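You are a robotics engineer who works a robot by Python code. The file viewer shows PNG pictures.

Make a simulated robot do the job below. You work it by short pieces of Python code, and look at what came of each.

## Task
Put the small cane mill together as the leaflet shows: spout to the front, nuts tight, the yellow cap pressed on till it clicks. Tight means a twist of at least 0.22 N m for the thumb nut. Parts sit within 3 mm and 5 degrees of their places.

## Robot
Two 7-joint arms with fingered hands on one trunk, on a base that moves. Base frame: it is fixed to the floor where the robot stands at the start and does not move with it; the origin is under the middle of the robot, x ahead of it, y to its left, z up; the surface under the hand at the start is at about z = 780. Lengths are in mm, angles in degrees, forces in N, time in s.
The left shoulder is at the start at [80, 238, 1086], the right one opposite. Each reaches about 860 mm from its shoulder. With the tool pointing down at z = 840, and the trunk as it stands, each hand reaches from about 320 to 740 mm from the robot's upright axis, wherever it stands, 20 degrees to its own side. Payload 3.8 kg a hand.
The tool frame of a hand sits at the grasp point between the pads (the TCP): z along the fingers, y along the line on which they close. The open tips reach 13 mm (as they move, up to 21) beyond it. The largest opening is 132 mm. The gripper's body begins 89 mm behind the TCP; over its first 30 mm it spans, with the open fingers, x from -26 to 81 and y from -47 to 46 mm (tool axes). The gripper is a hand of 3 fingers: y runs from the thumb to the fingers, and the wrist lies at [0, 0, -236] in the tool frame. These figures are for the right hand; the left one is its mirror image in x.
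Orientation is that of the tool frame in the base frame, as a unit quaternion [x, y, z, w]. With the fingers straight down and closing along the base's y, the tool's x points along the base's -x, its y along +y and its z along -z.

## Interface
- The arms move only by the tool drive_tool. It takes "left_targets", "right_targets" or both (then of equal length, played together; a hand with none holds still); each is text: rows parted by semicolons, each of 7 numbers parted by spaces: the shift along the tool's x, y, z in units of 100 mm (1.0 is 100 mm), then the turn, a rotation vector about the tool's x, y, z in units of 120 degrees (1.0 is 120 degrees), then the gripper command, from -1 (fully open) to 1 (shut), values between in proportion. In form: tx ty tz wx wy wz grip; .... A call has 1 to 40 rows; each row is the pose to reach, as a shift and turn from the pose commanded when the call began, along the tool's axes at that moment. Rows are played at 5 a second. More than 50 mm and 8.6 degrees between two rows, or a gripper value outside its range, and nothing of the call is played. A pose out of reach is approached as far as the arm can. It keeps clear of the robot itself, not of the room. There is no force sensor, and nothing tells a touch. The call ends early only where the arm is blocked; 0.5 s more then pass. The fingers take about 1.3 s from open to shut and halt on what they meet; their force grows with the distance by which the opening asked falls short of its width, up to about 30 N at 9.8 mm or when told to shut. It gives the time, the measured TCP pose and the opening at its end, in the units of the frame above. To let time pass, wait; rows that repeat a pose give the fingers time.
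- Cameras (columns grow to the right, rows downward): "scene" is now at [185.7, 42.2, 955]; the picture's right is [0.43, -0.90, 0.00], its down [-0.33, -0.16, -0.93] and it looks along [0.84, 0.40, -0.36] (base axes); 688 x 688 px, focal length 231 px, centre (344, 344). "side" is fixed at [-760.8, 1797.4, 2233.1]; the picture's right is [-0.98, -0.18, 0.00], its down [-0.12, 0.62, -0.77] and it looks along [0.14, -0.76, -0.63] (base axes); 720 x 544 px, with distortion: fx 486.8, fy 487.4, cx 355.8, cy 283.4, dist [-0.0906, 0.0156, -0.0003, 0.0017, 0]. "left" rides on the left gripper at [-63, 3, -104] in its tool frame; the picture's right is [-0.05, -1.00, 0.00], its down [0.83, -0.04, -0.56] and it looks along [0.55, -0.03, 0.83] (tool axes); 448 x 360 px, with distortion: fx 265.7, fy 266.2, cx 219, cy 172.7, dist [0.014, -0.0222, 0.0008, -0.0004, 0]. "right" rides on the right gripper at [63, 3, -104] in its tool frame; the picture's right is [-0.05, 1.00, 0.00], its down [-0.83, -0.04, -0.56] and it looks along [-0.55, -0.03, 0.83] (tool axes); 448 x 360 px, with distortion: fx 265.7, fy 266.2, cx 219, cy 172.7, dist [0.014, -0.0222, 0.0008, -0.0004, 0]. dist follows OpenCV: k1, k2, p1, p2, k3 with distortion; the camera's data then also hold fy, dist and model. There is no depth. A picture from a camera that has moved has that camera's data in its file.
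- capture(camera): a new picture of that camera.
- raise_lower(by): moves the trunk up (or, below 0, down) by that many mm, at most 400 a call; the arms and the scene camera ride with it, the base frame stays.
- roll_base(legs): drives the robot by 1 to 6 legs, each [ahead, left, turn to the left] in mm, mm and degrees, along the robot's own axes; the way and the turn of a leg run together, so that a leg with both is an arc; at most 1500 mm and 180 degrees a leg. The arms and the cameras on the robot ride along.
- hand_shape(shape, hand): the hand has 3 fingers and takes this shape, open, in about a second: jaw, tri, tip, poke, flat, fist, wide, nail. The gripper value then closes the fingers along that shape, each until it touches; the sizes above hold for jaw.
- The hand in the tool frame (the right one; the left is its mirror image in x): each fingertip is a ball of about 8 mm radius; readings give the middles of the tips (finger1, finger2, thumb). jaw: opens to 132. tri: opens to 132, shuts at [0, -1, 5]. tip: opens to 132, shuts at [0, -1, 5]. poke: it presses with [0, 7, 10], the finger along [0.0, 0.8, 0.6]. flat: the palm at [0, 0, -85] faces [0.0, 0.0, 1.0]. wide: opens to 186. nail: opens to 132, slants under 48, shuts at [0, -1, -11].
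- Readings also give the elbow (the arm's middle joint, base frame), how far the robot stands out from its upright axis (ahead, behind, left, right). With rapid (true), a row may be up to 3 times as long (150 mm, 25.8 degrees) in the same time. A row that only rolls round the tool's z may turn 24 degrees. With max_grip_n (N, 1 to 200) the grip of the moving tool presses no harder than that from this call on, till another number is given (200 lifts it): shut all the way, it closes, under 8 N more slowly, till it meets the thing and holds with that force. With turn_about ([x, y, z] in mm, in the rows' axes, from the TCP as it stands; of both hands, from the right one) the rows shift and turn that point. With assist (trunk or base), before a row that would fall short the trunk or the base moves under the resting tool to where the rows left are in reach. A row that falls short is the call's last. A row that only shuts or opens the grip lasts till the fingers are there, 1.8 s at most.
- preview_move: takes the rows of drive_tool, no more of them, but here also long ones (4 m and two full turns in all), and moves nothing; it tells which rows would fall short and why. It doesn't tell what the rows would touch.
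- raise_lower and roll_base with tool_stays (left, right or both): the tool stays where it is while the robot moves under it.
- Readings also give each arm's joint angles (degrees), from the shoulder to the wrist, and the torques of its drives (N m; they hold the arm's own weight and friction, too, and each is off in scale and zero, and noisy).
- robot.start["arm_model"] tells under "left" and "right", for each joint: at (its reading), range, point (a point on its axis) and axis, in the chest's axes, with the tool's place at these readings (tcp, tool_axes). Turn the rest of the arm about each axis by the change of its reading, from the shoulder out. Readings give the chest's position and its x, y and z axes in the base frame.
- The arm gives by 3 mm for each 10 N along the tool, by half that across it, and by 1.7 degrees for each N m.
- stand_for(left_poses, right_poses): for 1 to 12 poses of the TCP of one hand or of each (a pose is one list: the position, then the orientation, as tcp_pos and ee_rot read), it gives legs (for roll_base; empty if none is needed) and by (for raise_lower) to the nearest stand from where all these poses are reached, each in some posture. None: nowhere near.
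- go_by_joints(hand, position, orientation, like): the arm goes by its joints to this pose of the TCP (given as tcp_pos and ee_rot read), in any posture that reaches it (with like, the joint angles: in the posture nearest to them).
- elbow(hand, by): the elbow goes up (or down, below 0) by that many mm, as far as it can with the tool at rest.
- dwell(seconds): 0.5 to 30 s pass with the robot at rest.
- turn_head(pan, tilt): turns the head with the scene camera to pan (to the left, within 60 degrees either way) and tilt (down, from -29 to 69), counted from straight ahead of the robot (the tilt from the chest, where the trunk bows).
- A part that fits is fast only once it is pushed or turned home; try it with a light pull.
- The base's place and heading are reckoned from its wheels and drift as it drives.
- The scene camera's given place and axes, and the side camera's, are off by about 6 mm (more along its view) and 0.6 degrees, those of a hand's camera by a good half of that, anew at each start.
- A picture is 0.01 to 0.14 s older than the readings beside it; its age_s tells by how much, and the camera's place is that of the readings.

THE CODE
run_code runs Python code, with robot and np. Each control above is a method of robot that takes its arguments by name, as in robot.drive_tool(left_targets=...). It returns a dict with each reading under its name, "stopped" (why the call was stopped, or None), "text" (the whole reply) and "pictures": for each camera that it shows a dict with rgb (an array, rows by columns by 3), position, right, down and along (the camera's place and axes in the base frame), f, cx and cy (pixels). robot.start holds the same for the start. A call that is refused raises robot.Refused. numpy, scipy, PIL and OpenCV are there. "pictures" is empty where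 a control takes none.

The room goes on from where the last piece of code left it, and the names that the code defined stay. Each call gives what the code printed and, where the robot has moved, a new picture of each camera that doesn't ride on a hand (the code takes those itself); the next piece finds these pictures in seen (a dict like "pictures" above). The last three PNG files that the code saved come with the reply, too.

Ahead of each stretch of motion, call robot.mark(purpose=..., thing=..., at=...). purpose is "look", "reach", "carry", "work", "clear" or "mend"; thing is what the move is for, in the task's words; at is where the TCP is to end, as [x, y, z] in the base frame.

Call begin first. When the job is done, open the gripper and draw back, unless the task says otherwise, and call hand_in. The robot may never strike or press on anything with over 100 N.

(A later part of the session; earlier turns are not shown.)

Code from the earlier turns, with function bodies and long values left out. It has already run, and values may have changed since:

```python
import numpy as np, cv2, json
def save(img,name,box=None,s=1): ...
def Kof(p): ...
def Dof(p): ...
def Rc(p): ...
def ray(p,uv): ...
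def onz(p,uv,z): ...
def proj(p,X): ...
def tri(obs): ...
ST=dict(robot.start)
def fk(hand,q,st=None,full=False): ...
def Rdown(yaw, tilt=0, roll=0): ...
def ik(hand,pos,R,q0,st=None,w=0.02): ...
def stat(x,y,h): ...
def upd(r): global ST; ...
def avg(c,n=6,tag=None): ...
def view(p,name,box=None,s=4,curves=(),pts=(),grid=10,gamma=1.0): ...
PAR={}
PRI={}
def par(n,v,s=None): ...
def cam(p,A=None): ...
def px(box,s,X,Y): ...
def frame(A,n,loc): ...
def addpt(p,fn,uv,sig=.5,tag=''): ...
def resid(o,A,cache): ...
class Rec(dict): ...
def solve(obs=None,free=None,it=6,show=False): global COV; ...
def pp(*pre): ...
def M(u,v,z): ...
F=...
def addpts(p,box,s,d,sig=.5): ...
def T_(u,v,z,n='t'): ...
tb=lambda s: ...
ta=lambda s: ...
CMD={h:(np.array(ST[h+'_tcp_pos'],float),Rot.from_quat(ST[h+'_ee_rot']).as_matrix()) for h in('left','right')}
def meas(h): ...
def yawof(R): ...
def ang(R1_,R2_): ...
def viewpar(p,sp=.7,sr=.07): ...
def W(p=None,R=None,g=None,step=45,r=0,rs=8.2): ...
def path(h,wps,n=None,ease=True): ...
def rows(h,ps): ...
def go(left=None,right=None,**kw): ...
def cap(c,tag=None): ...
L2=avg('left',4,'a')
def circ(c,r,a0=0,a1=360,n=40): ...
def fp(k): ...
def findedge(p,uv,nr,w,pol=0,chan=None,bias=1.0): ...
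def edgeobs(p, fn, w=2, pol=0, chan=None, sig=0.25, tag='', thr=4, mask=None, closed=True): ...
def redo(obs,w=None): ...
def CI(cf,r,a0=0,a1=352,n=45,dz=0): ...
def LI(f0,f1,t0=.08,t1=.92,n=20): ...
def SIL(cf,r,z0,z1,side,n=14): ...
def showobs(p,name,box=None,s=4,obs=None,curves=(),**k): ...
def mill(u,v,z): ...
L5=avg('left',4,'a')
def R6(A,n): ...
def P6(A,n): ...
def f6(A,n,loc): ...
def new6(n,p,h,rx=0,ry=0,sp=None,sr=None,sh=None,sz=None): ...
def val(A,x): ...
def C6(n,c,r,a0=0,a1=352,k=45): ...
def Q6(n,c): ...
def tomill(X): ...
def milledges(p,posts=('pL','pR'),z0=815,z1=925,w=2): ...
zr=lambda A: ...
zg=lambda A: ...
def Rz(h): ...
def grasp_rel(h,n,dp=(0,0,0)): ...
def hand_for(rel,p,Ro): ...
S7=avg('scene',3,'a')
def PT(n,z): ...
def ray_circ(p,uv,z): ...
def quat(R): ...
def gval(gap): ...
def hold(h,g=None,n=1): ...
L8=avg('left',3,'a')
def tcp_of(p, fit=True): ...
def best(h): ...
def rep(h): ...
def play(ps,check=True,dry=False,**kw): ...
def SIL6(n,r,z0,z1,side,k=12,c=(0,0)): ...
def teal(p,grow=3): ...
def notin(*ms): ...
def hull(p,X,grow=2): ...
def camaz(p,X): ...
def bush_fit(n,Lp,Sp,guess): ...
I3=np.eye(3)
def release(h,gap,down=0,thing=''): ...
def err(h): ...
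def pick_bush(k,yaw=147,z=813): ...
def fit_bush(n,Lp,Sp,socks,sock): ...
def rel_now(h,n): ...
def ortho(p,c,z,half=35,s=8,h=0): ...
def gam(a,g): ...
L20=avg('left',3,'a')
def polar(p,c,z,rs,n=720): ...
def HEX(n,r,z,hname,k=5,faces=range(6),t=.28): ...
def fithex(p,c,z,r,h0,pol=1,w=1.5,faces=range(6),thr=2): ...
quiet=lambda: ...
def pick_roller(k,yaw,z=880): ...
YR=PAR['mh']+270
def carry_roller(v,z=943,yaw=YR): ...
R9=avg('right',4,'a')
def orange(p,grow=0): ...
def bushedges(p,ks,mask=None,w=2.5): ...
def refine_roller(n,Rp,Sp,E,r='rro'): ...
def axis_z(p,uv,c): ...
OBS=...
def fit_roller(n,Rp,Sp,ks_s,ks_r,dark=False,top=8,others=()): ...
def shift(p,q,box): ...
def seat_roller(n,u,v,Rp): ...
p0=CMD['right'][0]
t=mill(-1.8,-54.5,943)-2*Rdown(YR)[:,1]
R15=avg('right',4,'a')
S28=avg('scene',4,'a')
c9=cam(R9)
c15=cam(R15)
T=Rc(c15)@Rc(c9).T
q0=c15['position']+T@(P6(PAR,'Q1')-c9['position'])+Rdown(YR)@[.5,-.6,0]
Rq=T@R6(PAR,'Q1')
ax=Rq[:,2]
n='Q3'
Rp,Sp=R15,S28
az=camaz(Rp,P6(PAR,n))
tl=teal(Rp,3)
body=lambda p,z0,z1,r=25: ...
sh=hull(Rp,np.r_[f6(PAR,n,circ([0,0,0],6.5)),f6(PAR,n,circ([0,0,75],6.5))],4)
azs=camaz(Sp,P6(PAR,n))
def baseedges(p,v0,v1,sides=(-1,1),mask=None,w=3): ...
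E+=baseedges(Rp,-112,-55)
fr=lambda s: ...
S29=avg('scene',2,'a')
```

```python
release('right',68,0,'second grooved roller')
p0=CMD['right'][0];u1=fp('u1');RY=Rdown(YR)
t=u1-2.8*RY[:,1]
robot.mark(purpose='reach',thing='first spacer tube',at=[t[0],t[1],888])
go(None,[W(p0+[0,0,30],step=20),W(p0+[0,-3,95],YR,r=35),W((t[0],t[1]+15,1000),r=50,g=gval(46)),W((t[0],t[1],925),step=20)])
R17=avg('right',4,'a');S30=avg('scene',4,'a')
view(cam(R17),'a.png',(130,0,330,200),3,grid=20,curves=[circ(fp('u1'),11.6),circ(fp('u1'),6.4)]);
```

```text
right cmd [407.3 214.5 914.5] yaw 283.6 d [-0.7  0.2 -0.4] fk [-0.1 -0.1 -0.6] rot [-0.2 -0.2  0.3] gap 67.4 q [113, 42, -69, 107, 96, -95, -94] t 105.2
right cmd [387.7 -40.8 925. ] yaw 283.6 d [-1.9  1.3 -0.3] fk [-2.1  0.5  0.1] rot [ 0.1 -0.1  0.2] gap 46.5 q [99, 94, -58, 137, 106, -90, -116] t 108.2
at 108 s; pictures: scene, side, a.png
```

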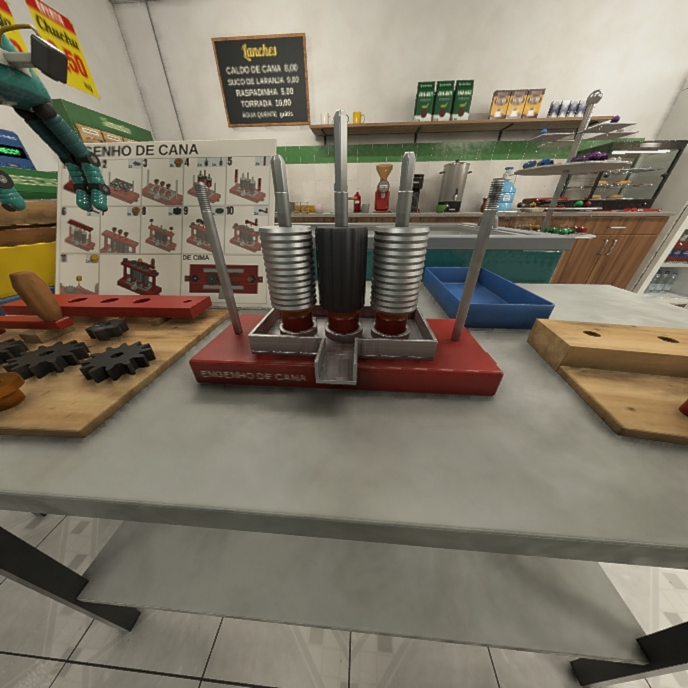

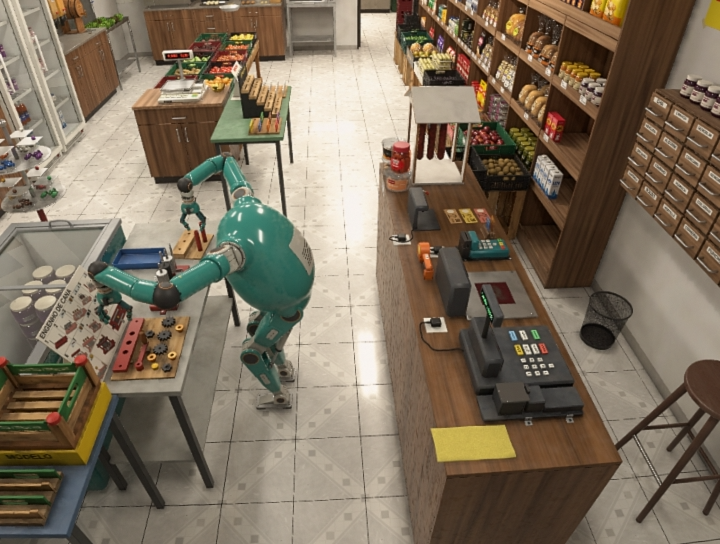

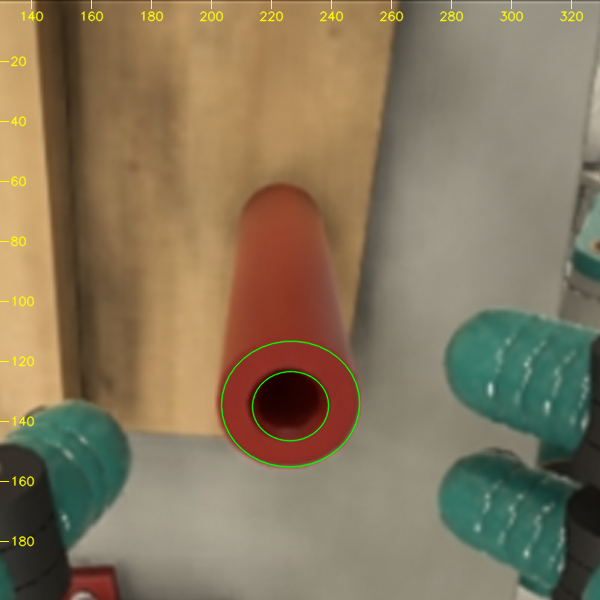

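```python
def pick_tube(k):
    b=fp(k);t=np.array([b[0],b[1],888])-2.3*RY[:,1]-.4*err('right')*[1,1,0]
    ps=path('right',[W(t,RY,step=10,g=gval(40))],ease=False);ps.append((ps[-1][0],ps[-1][1],1.))
    play({'right':ps},max_grip_n=20);print(ST['right_fingertips'])
pick_tube('u1')
R18=avg('right',2,'a')
p0=CMD['right'][0];t=mill(0,PAR['mp'],1065)-2.3*RY[:,1]
wps=[W(p0+[0,0,30],step=8),W(p0+[0,0,120],step=25,r=30),W(mill(75,-170,1085),r=70),W(mill(70,90,1085),r=55),W(t+[0,0,15],step=28,r=12),W(t,step=6)]
go(None,wps,dry=True)
view(cam(R18),'a.png',(130,0,330,240),2.5,grid=20,curves=[circ(fp('u1'),11.6),circ(fp('u1'),6.4)]);
```

```text
right cmd [388.  -41.3 888. ] yaw 283.6 d [-2.6 -0.7  0.5] fk [-0.5 -1.1  1.1] rot [-0.1 -0.1  0.2] gap 14.2 q [94, 93, -60, 138, 100, -86, -115] t 110.9
[[11.8, 11.9, 5.1], [-11.7, 18.0, 5.1], [-0.2, -16.4, 4.5]]
24 rows; every row is in reach
at 111 s; pictures: scene, side, a.png
```

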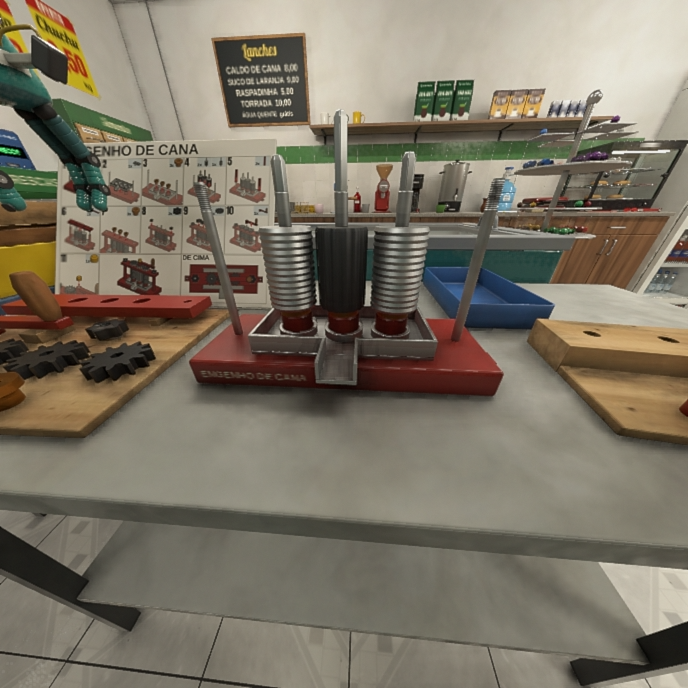

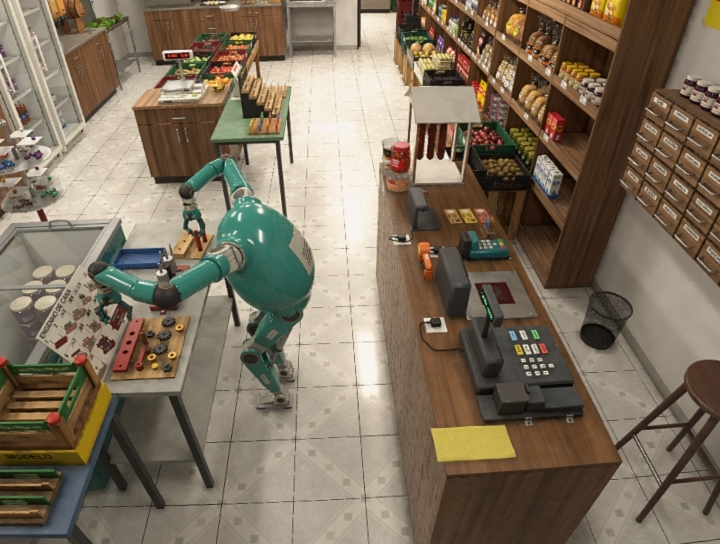

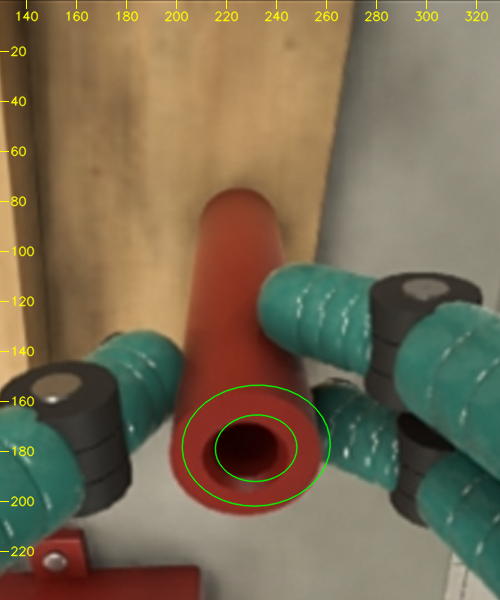

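```python
robot.mark(purpose='carry',thing='first spacer tube',at=mill(2,PAR['mp'],909).tolist())
t=mill(0,PAR['mp'],1066)-RY@[-2.5,1.5,0]
wps=[W(p0+[0,0,30],step=8),W(p0+[0,0,120],step=25,r=30),W(mill(75,-170,1085),r=70),W(mill(70,90,1085),r=55),W(t+[0,0,15],step=28,r=12),W(t,step=6)]
go(None,wps);print(ST['right_fingertips'])
R19=avg('right',4,'a');S31=avg('scene',4,'a')
a=view(cam(R19),None,(130,0,330,240),3,grid=20,pts=[fp('pL'),fp('pLb')]);b=view(cam(S31),None,(130,20,290,260),3)
save(np.hstack([a,b]),'a.png')
```

```text
right cmd [ 367.  387. 1066.] yaw 283.6 d [0.4 0.5 0.4] fk [-0.2 -0.2  0.1] rot [-0.1 -0.1  0.2] gap 14.1 q [144, 15, -74, 64, 114, -99, -101] t 116.0
[[11.3, 9.9, 3.5], [-12.3, 17.3, 4.7], [0.0, -14.5, 3.3]]
at 116 s; pictures: scene, side, a.png
```

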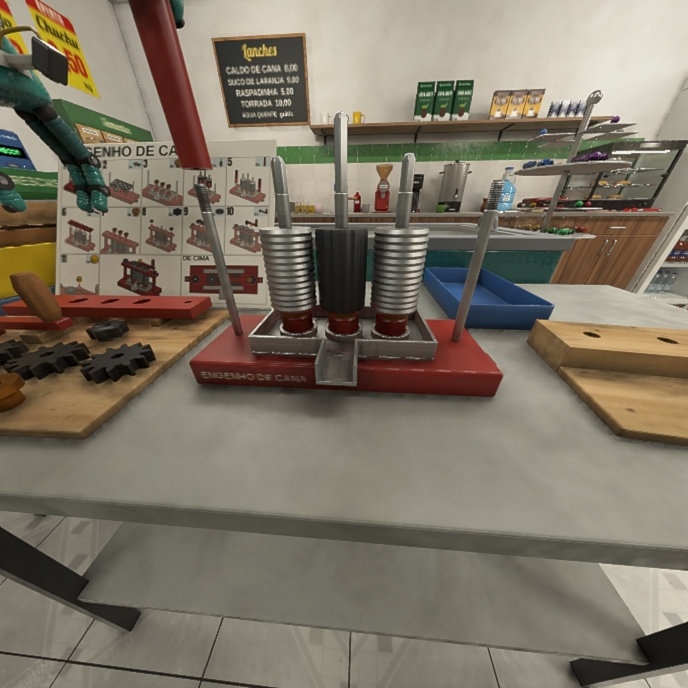

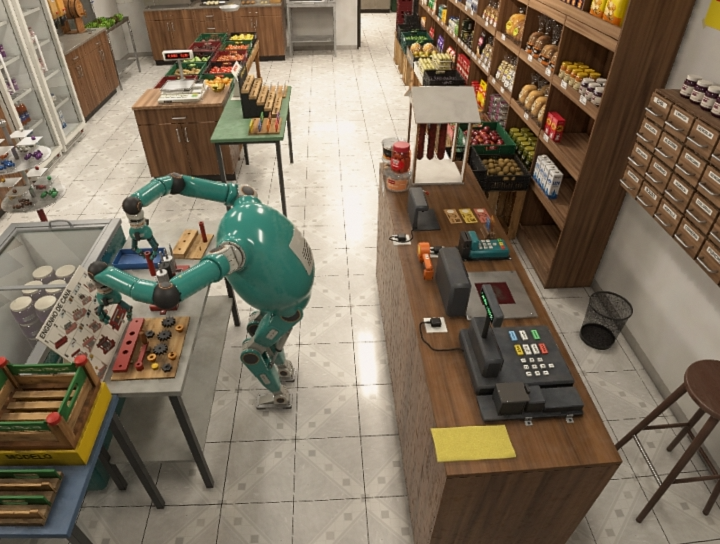

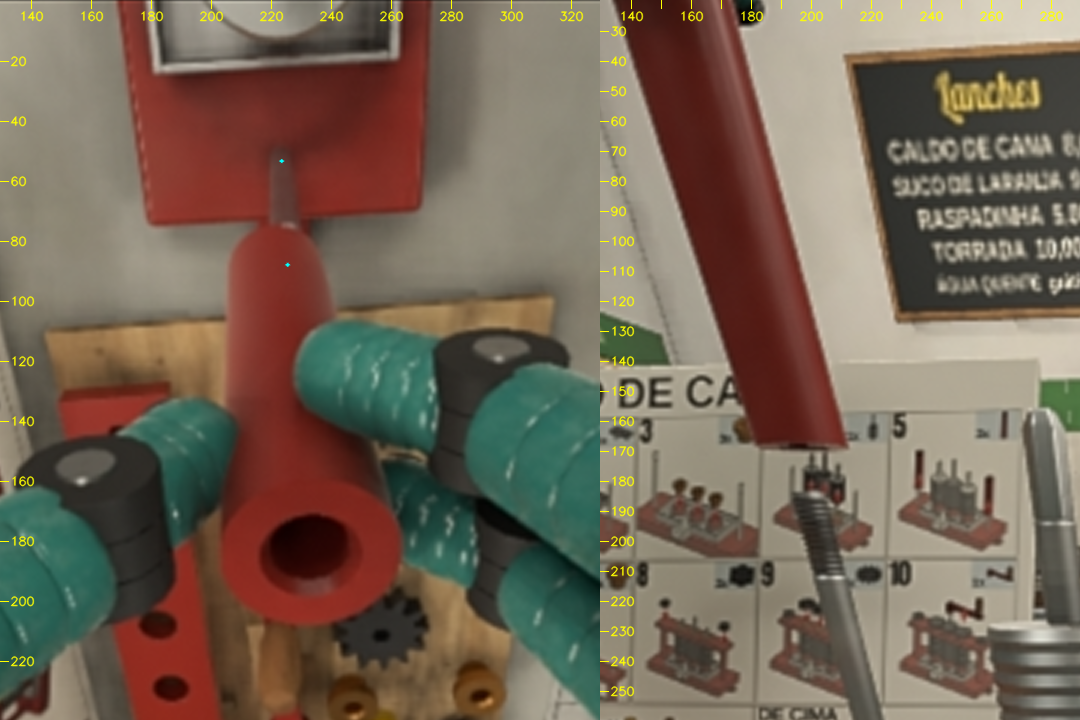

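```python
par('ul',118,.7)
def fit_tube(n,Rp,Sp,post,top_px,bot_px,sbot_px,stop_px=None):
    p,R=tcp_of(Rp,False);new6(n,p+[0,0,18],0,sr=4,sh=.001,sz=2)
    viewpar(Rp);viewpar(Sp);bot=Q6(n,(0,0,lambda A:-A['ul']))
    fr=lambda s:s.startswith((n,'v%d_'%Rp['id'],'v%d_'%Sp['id']))
    E0=[dict(p=Rp,fn=Q6(n,(0,0,0)),uv=np.atleast_2d(top_px),n=None,sig=.7,tag=''),dict(p=Rp,fn=bot,uv=np.atleast_2d(bot_px),n=None,sig=2,tag=''),dict(p=Sp,fn=bot,uv=np.atleast_2d(sbot_px),n=None,sig=.7,tag='')]
    Em=milledges(Sp,w=3);solve(E0+Em,fr)
    tl=teal(Rp,3);ts=teal(Sp,2);az=camaz(Rp,P6(PAR,n));azs=camaz(Sp,P6(PAR,n))
    E=Em+edgeobs(Rp,C6(n,(0,0,0),'ur',az+85,az+275,30),2,0,chan=[1,-1,0],tag='top',mask=notin(tl))+edgeobs(Rp,C6(n,(0,0,0),'uri',az-80,az+80,20),2,1,tag='hole')
    for sd in(-1,1):
        E+=edgeobs(Rp,SIL6(n,'ur',-112,-5,sd,40),2.5,closed=False,tag='sil',chan=[1,-1,0],mask=notin(tl))+edgeobs(Sp,SIL6(n,'ur',-114,-45,sd,30),2.5,closed=False,tag='sil',mask=notin(ts))
        E+=edgeobs(Rp,SIL(F[post],'mpr',820,895,sd,16),2.5,closed=False,tag='post',thr=2)
    E+=edgeobs(Sp,C6(n,(0,0,lambda A:-A['ul']),'ur',azs+120,azs+240,14),2,0,tag='bottom')
    s=1 if post=='pL' else -1
    E+=baseedges(Rp,*((85,140) if s>0 else (-145,-95)))
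    solve(E,fr);redo(E,1.3);solve(E,fr);pp(n);print(tomill(f6(PAR,n,[[0,0,0],[0,0,-118]])),'post',s*PAR['mp'])
    u,v=proj(cam(Sp),bot(PAR))[0].astype(int)
    b=showobs(Rp,None,(150,0,300,220),3,obs=E,gamma=.8);c=showobs(Sp,None,(u-70,v-130,u+70,v+90),3,obs=E)
    save(np.hstack([b,c]),'a.png');return E
E=fit_tube('U1',R19,S31,'pL',px((130,0),3,310,552),(221,89),px((130,20),3,802-600,446))
```

```text
median abs px 0.18
median abs px 0.21
median abs px 0.19
U1x=363.56(0.21)  U1y=389.14(0.29)  U1z=1085.72(0.40)  U1h=-0.00(0.00)  U1rx=-0.14(0.12)  U1ry=-2.10(0.07)
[[  -1.34  125.88 1085.72]
 [   2.8   124.57  967.8 ]] post 125.46571311185372
at 116 s; pictures: a.png
```

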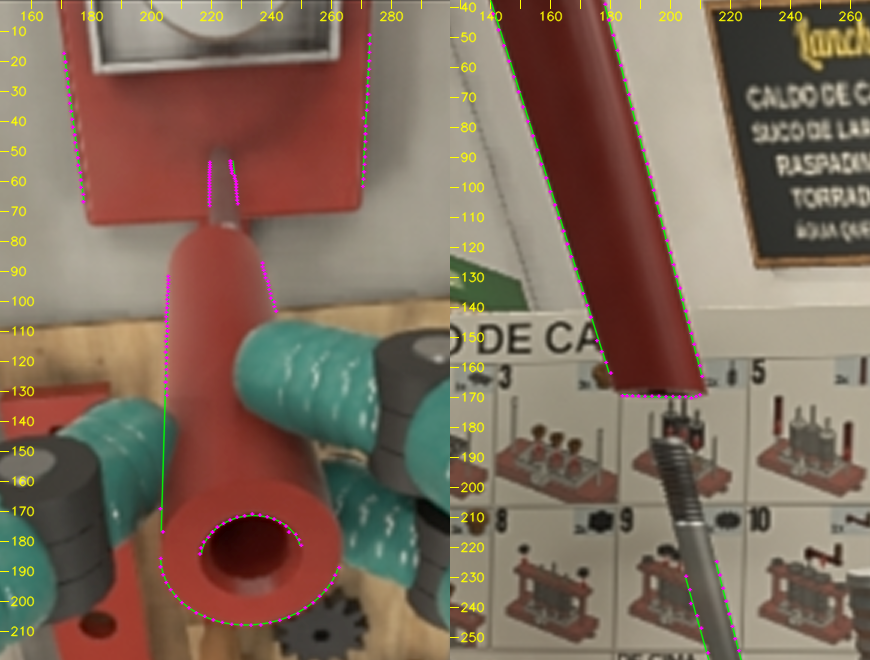

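```python
def tube_on(n,v,Rp):
    rel=grasp_rel('right',n)
    go(None,[W(*hand_for(rel,mill(0,v,1079),I3),step=3.5,rs=1.2),W(*hand_for(rel,mill(0,v,1062),I3),step=4)])
    q=avg('right',2,'a');s=shift(Rp,q,(205,160,262,210));e=err('right');print('slip',s,e)
    return rel,q,(max(abs(s[0]),abs(s[1]))<=3 and e[2]<1.8)
rel,R20,ok=tube_on('U1',PAR['mp'],R19);S32=avg('scene',2,'a')
a=view(cam(R20),None,(150,0,300,220),2.5,grid=20);b=view(cam(S32),None,(130,60,290,280),2.5)
save(np.hstack([a,b]),'a.png')
```

```text
right cmd [ 367.7  386.9 1042.2] yaw 283.6 d [-0.2  0.7  1.3] fk [-0.3 -0.2  0.3] rot [0.1 0.  0.3] gap 14.1 q [141, 16, -74, 66, 114, -97, -101] t 117.9
slip (np.int64(-1), np.int64(0), 0.93) [-0.23  0.25  0.84]
at 118 s; pictures: scene, side, a.png
```

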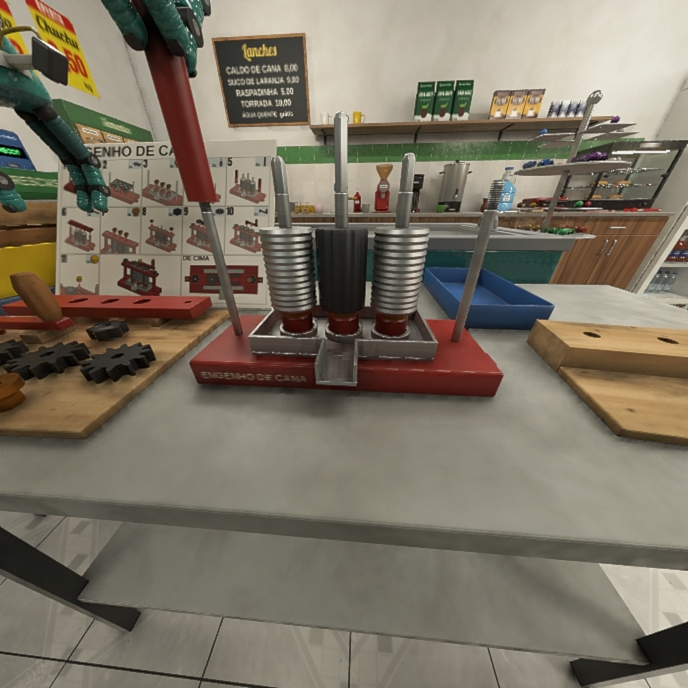

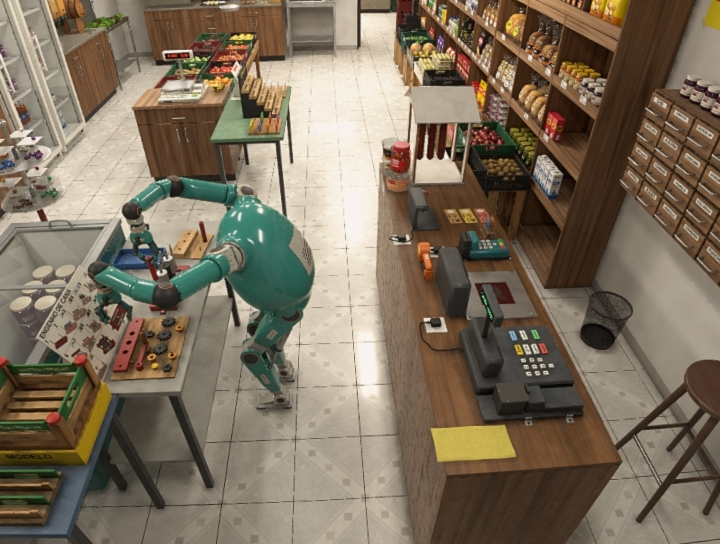

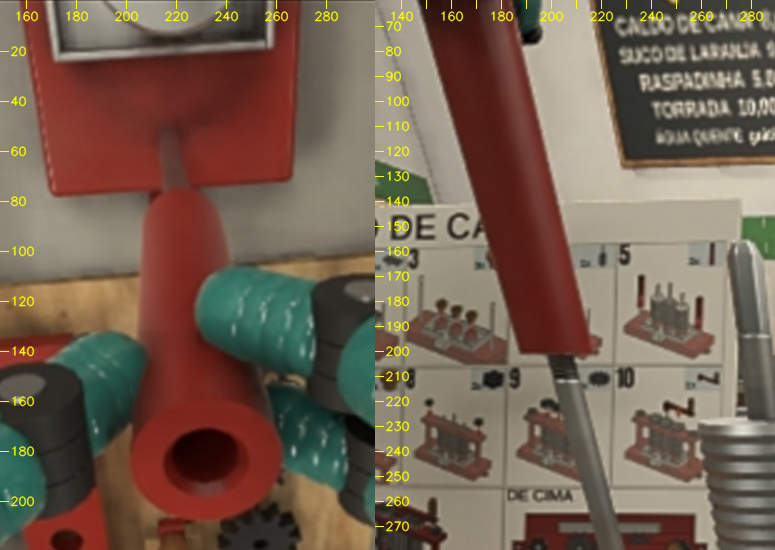

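```python
v=PAR['mp']
go(None,[W(*hand_for(rel,mill(0,v,940),I3),step=15),W(*hand_for(rel,mill(0,v,927),I3),step=6)])
R21=avg('right',2,'a');print(shift(R19,R21,(205,160,262,210)),err('right'));S33=avg('scene',2,'a')
assert abs(err('right')[2])<3
release('right',40,0,'first spacer tube')
p0=CMD['right'][0];u2=fp('u2');t=u2-2.3*RY[:,1]+1.*(-RY[:,0])
robot.mark(purpose='reach',thing='second spacer tube',at=[t[0],t[1],888])
go(None,[W(p0+[0,0,55],step=20),W(p0+[0,0,128],RY,r=30),W(mill(0,-50,1035),r=60),W((t[0],t[1]+20,1010),r=50,g=gval(42)),W((t[0],t[1],940),step=30),W((t[0],t[1],920),step=10)])
R22=avg('right',4,'a');S34=avg('scene',3,'a')
a=view(cam(R22),None,(150,40,300,200),3,grid=20,curves=[circ(fp('u2'),11.6),circ(fp('u2'),6.4)]);b=view(cam(S34),None,(170,160,330,352),2.5)
save(np.hstack([a,b]),'a.png')
```

```text
right cmd [367.7 386.9 907.2] yaw 283.6 d [-1.   0.2  1.1] fk [-0.5 -0.1  1. ] rot [0.1 0.  0.3] gap 14.6 q [129, 14, -82, 75, 106, -84, -96] t 120.6
(np.int64(-8), np.int64(0), 0.38) [-0.71  0.01  1.09]
right cmd [367.7 386.9 907.2] yaw 283.6 d [ 0.4  0.2 -0.2] fk [0.4 1.7 0.8] rot [ 0.2 -0.   0.2] gap 42.9 q [129, 14, -82, 75, 106, -84, -97] t 121.8
right cmd [ 395.6 -119.5  920. ] yaw 283.6 d [0.3 0.2 0.1] fk [-0.6 -0.2  0.1] rot [-0.2 -0.   0.3] gap 42.0 q [103, 109, -72, 134, 105, -83, -134] t 126.3
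at 126 s; pictures: scene, side, a.png
```

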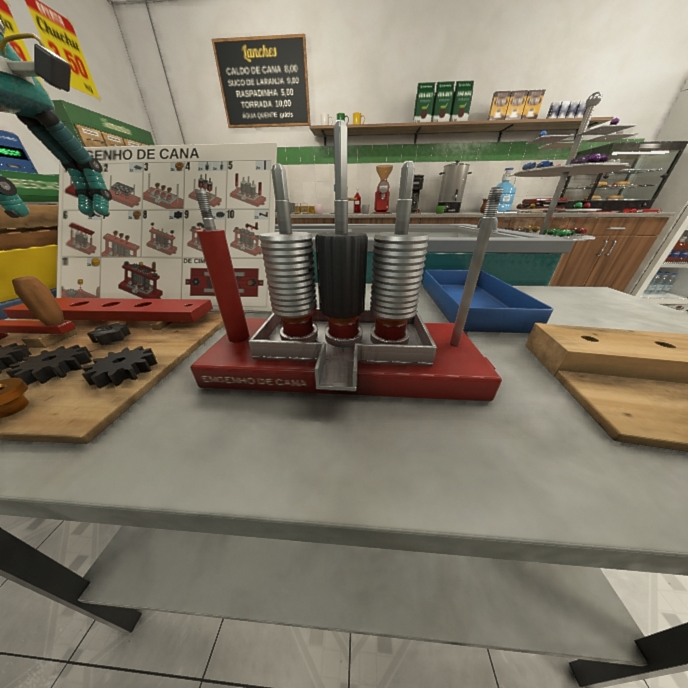

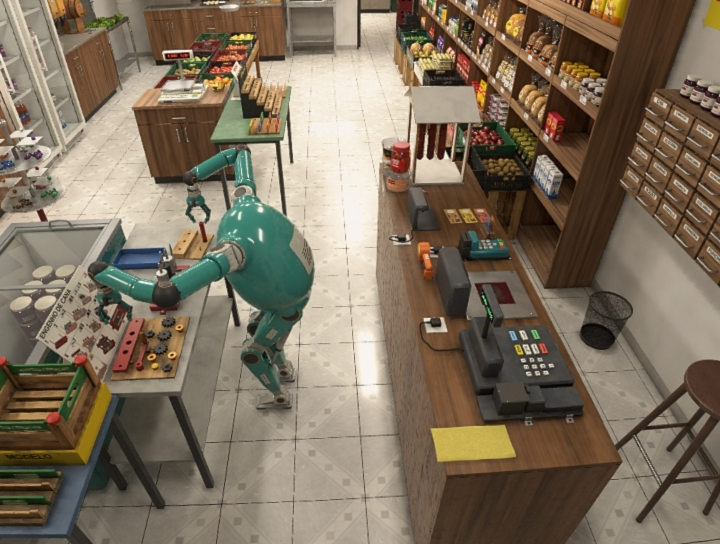

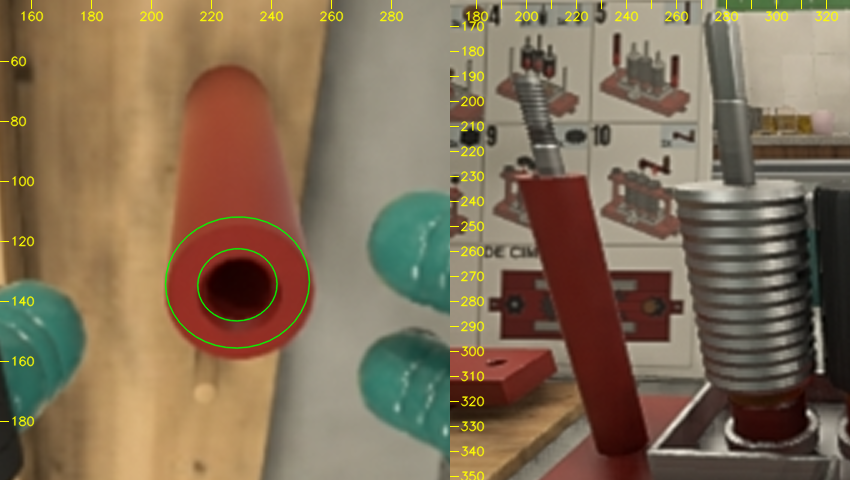

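```python
q=onz(cam(R22),px((150,40),3,240,294),906.3);print(q,fp('u2'));PAR['u2x'],PAR['u2y']=q[:2]
pick_tube('u2')
p0=CMD['right'][0]
robot.mark(purpose='carry',thing='second spacer tube',at=mill(2,-PAR['mp'],909).tolist())
t=mill(0,-PAR['mp'],1064)-RY@[-.5,1.5,0]
go(None,[W(p0+[0,0,30],step=8),W(p0+[0,0,195],step=35,r=70),W(t+[0,0,20],step=35,r=15),W(t,step=6)]);print(ST['right_fingertips'])
R23=avg('right',4,'a');S35=avg('scene',4,'a')
a=view(cam(R23),None,(130,0,330,240),3,grid=20,pts=[fp('pR'),fp('pRb')]);b=view(cam(S35),None,(430,20,590,260),3)
save(np.hstack([a,b]),'a.png')
```

```text
[ 392.83 -119.78  906.3 ] [ 393.6  -121.04  905.97]
right cmd [ 395.1 -119.2  888. ] yaw 283.6 d [0.3 1.4 0.8] fk [-0.2  0.7  0.8] rot [-0.1 -0.1  0.2] gap 16.7 q [99, 108, -74, 135, 100, -78, -133] t 129.5
[[11.9, 16.8, 4.6], [-11.6, 14.9, 4.3], [0.1, -14.5, 3.0]]
right cmd [ 425.7  145.1 1064. ] yaw 283.6 d [-0.1 -0.6  1.6] fk [0.1 0.5 1.3] rot [ 0.  -0.2  0.2] gap 16.7 q [132, 58, -70, 104, 116, -101, -104] t 134.0
[[11.9, 16.8, 4.6], [-12.0, 14.3, 4.3], [0.1, -14.5, 3.0]]
at 134 s; pictures: scene, side, a.png
```

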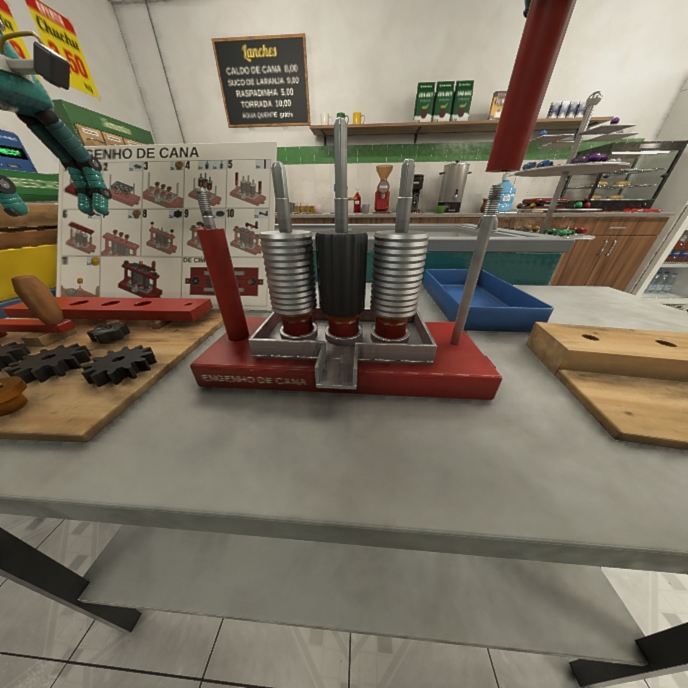

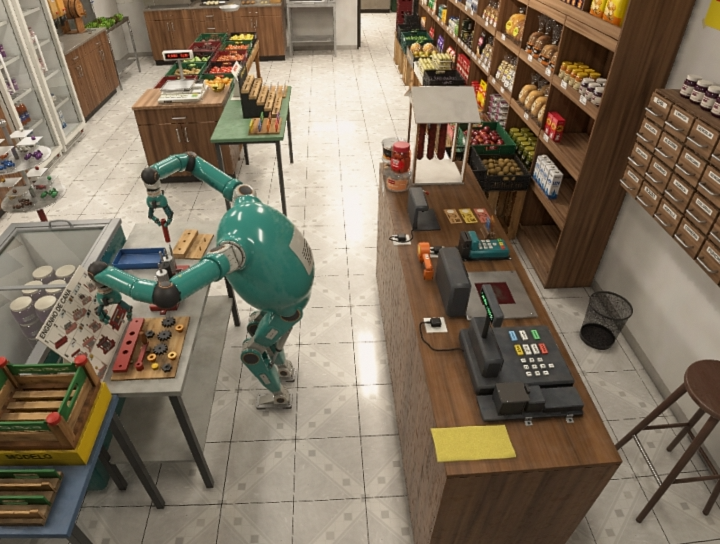

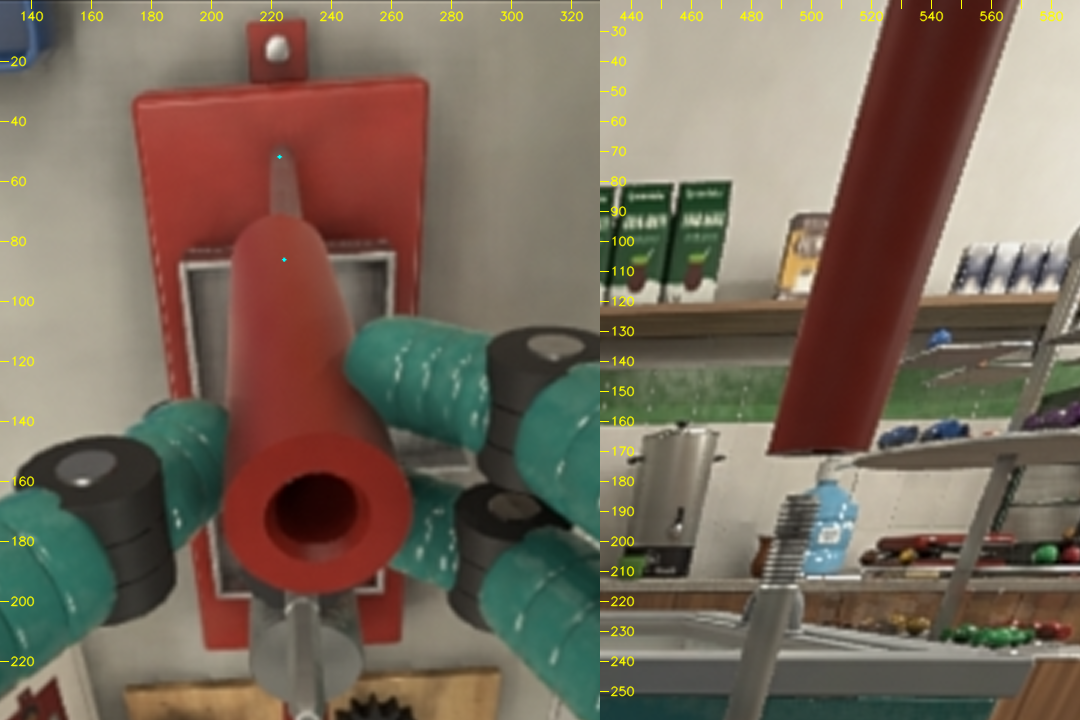

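```python
_me=milledges
def milledges(p,posts=('pL','pR'),z0=815,z1=925,w=2):
    E=[]
    for k in posts:
        for sd in(-1,1):
            if k in TUBED: E+=edgeobs(p,SIL(F[k],'mpr',929,938,sd,8),w,closed=False,tag='post sil')+edgeobs(p,SIL(F[k],'ur',830,920,sd,20),w,closed=False,tag='tube sil',sig=.6)
            else: E+=edgeobs(p,SIL(F[k],'mpr',z0,z1,sd,30),w,closed=False,tag='post sil')
    return E
TUBED=['pL']
E=fit_tube('U2',R23,S35,'pR',px((130,0),3,317,517),(222.5,86),px((430,20),3,819-600,451))
```

```text
median abs px 0.31
median abs px 0.20
median abs px 0.20
U2x=423.20(0.25)  U2y=141.35(0.24)  U2z=1083.86(0.40)  U2h=0.00(0.00)  U2rx=1.39(0.11)  U2ry=-1.68(0.08)
[[  -1.85 -128.98 1083.86]
 [   2.18 -127.02  965.94]] post -125.46571311185372
at 134 s; pictures: a.png
```

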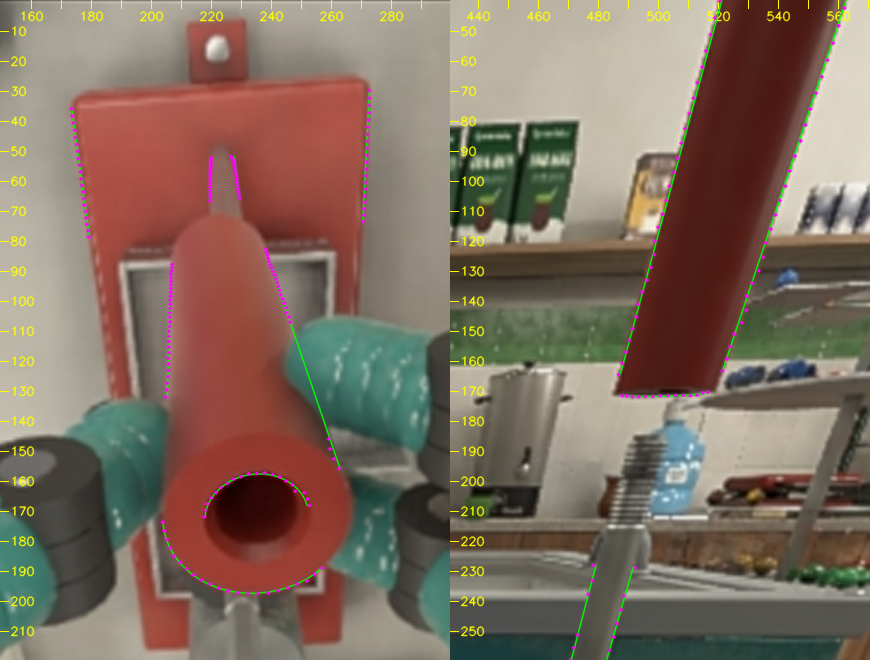

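```python
v=-PAR['mp']
rel,R24,ok=tube_on('U2',v,R23)
if ok: go(None,[W(*hand_for(rel,mill(0,v,940),I3),step=15),W(*hand_for(rel,mill(0,v,927),I3),step=6)])
R25=avg('right',2,'a');S36=avg('scene',2,'a')
a=view(cam(R25),None,(150,40,300,280),2,grid=20);b=view(cam(S36),None,(410,160,570,352),2.5)
save(np.hstack([a,b]),'a.png')
```

```text
right cmd [ 426.1  148.4 1042. ] yaw 283.6 d [ 1.   0.3 -0.5] fk [ 1.1 -0.1  1.2] rot [-0.  -0.1  0.3] gap 16.1 q [131, 57, -72, 104, 116, -100, -105] t 135.9
slip (np.int64(-2), np.int64(-1), 0.77) [1.03 0.08 0.34]
right cmd [426.1 148.4 907. ] yaw 283.6 d [-0.4 -1.7  0.2] fk [ 0.3 -0.8  0.7] rot [ 0.2 -0.2  0.3] gap 16.0 q [118, 56, -79, 113, 102, -87, -101] t 138.5
at 139 s; pictures: scene, side, a.png
```

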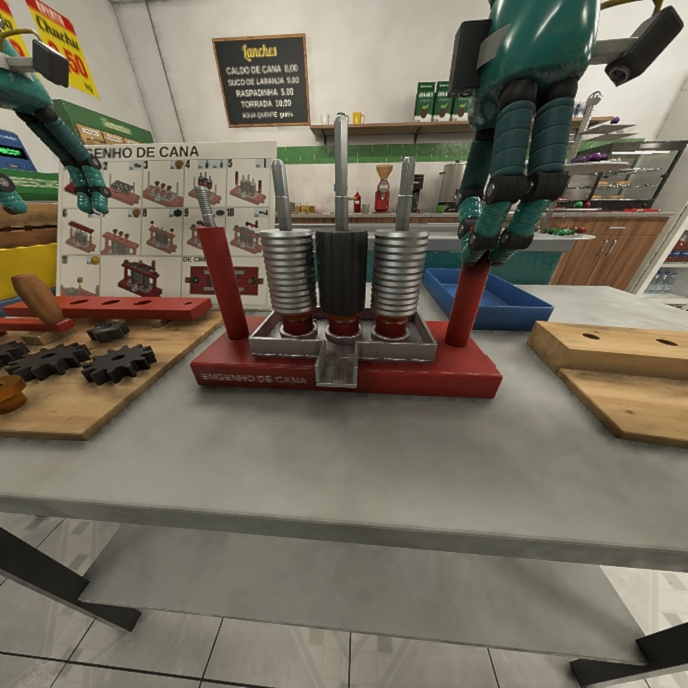

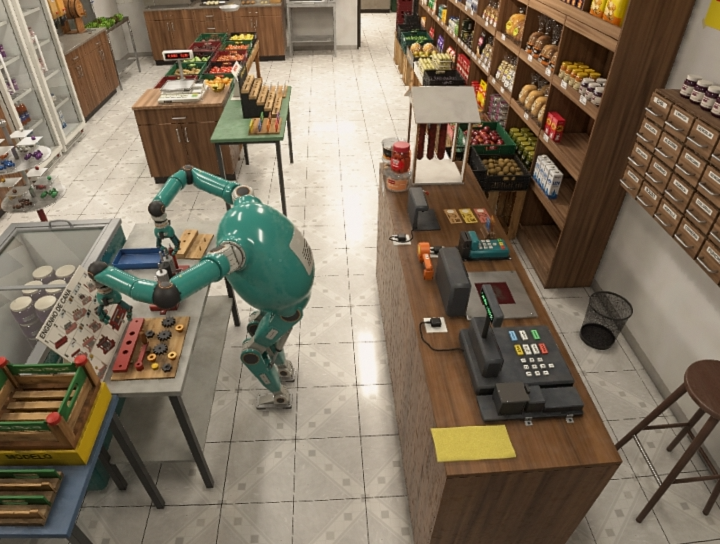

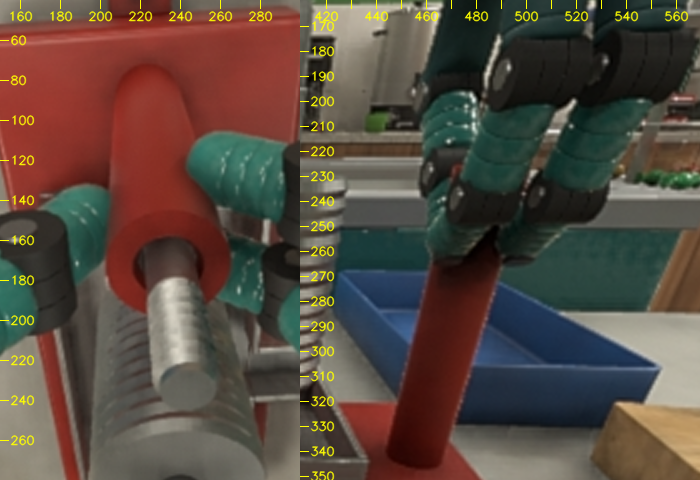

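```python
TUBED=['pL','pR']
def toolray(p,uv,x):
    h=p['cam'];c=cam(p);tp,tR=tcp_of(p);o,d=ray(c,uv);o=tR.T@(o-tp);d=tR.T@d;return o+d*(x-o[0])/d[0]
for p,s,pts in((L20,2.2,[(762,369),(950,500)]),(L8,2.5,[(818,413),(1045,555)]),(L5,2.5,[(905,421),(1085,567)])):
    print(p['st']['left_fingertips'][2],[toolray(p,px((0,0),s,*q),-11).round() for q in pts])
# plate and crank
for n,v in dict(Px=387.1,Py=647.3,Ph=15,Pw=27,Pl=145.5,Pr=11.2,Pq=5.5,Pzb=801).items(): par(n,v)
def PF(u,v,z='plz'): return lambda A,o=None: frame(A,'P',[val(A,u),val(A,v),A[z]])
neg=lambda k:(lambda A:-A[k])
E=[]
for p,hs in((L20,[0,'md','mp']),(L8,[neg('mp')]),(L2,[neg('mp'),neg('md')]),(L5,[neg('mp'),neg('md')])):
    for v in hs: E+=edgeobs(p,CI(PF(0,v),'Pq' if abs(val(PAR,v))>100 else 'Pr'),2.5,1,chan=[1,0,0],tag='hole')
for s in('Pw',neg('Pw')): E+=edgeobs(L20,LI(PF(s,-55),PF(s,140)),2.5,chan=[1,-1,0],closed=False,tag='side')
E+=edgeobs(L20,LI(PF(-22,'Pl'),PF(22,'Pl')),2.5,chan=[1,-1,0],closed=False,tag='end')
addpt(S7,PF(neg('Pw'),neg('Pl')),px((0,265),5,950,222),.6);addpt(S7,PF(neg('Pw'),neg('Pl'),'Pzb'),px((0,265),5,960,271),.6);addpt(S7,PF('Pw',neg('Pl')),px((0,265),5,1046,161),.6)
addpt(L8,PF(neg('Pw'),neg('Pl'),'Pzb'),px((0,0),2.5,448,94),1)
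for n,v in dict(hdx=315,hdy=643,hdz=875,hdb=816).items(): par(n,v)
addpt(S7,PT('hd','hdz'),px((0,265),5,122,50),1);addpt(L20,PT('hd','hdz'),px((0,0),2.2,700,256),1);addpt(L2,PT('hd','hdz'),px((120,90),5.5,68,668),1);addpt(S7,PT('hd','hdb'),px((0,265),5,265,268),1.5)
OBS+=edgeobs(S7,CI(F['sR'],'msc',130,250,12),2,1,tag='chamfer')+_me(S7)
solve(OBS+E);redo(E,1.3);OBS+=E;solve();pp('P','plz','hd','ck');pp('m')
print('handle in plate frame',Rz(PAR['Ph']).T@[PAR['hdx']-PAR['Px'],PAR['hdy']-PAR['Py'],0])
```

```text
[-0.1, -44.0, 4.0] [array([-11., -47., -17.]), array([-11., -59., -47.])]
[1.0, -35.8, 4.3] [array([-11., -40., -16.]), array([-11., -57., -45.])]
[-0.4, -53.8, 3.7] [array([-11., -53., -17.]), array([-11., -60., -47.])]
median abs px 0.16
median abs px 0.16
plz=815.07(1.02)  ckz=814.51(1.90)  ckx=287.89(1.22)  cky=746.95(1.56)  Px=387.01(0.67)  Py=647.79(0.70)  Ph=14.76(0.10)  Pw=26.86(0.09)  Pl=145.35(0.30)  Pr=11.21(0.06)  Pq=5.66(0.04)  Pzb=800.37(1.39)  hdx=317.47(0.95)  hdy=636.69(1.02)  hdz=872.94(1.42)  hdb=817.65(2.15)
mx=394.67(0.42)  my=267.08(0.40)  mh=13.62(0.08)  mzt=781.01(0.98)  mzb=809.18(0.99)  mzs=839.69(0.98)  mzp=956.12(0.99)  md=52.15(0.08)  mp=125.40(0.18)  ma=148.91(0.25)  mb=58.17(0.18)  mzc=789.84(1.08)  mc=162.19(0.30)  mso=16.69(0.04)  msi=11.80(0.05)  mpr=4.81(0.02)  msc=12.43(0.06)  mst=15.60(0.00)  msb=11.30(0.00)  mbe=59.34(0.00)
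handle in plate frame [-70.08   6.98   0.  ]
at 139 s; pictures: none, as the robot has not moved
```

```python
release('right',50,0,'second spacer tube')
RP=Rdown(PAR['Ph']+90,15);gp=frame(PAR,'P',[0,-8,808])[0]-4.5*RP[:,2]
p0=CMD['right'][0]
robot.mark(purpose='reach',thing='top plate (left hand); right hand draws back',at=gp.tolist())
go([W(gp+[0,0,80],RP,g=gval(68),step=25),W(gp+[0,0,30],step=12)],[W(p0+[0,0,45],step=20,r=25),W(mill(0,-245,975),RY,g=gval(100),step=35)])
L21=avg('left',4,'a');S37=avg('scene',3,'a');R26=avg('right',4,'a')
def plate_curves(n=None):
    f=(lambda loc:f6(PAR,n,loc)) if n else (lambda loc:frame(PAR,'P',np.array(loc,float)+[0,0,PAR['plz']]))
    w,l=PAR['Pw'],PAR['Pl'];cs=[f(np.array([[w,v,0] for v in np.linspace(-l,l,20)]+[[-w,v,0] for v in np.linspace(l,-l,20)]+[[w,-l,0]]))]
    for v,r in((0,'Pr'),(PAR['md'],'Pr'),(-PAR['md'],'Pr'),(PAR['mp'],'Pq'),(-PAR['mp'],'Pq')): cs.append(f(circ([0,v,0],PAR[r])))
    return cs
view(cam(L21),'l.png',s=2,grid=20,curves=plate_curves(),pts=[PT('hd','hdz')(PAR)])
view(cam(S37),'a.png',(0,170,230,350),4)
view(cam(R26),'r.png',(100,60,360,360),2.5,grid=20)
```

```text
right cmd [426.1 148.4 907. ] yaw 283.6 d [-0.1 -2.3  0.8] fk [ 1.2 -2.   0.2] rot [-0.  -0.1  0.2] gap 50.4 q [118, 56, -79, 113, 102, -87, -101] t 139.9
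left cmd [389.3 638.9 842.3] yaw 104.8 d [ 0.4 -0.9 -0.4] fk [ 1.6 -1.6 -0.6] rot [-0.2 -0.1 -0.1] gap 69.2 q [93, 89, -73, 106, -96, 89, -134] t 142.0
right cmd [452.4  29.  975. ] yaw 283.6 d [-1.6 -2.4  0.2] fk [-0.1 -1.7  0.7] rot [-0.2 -0.   0.3] gap 96.2 q [119, 78, -72, 118, 108, -94, -117] t 142.0
at 142 s; pictures: scene, side, l.png, a.png, r.png
```

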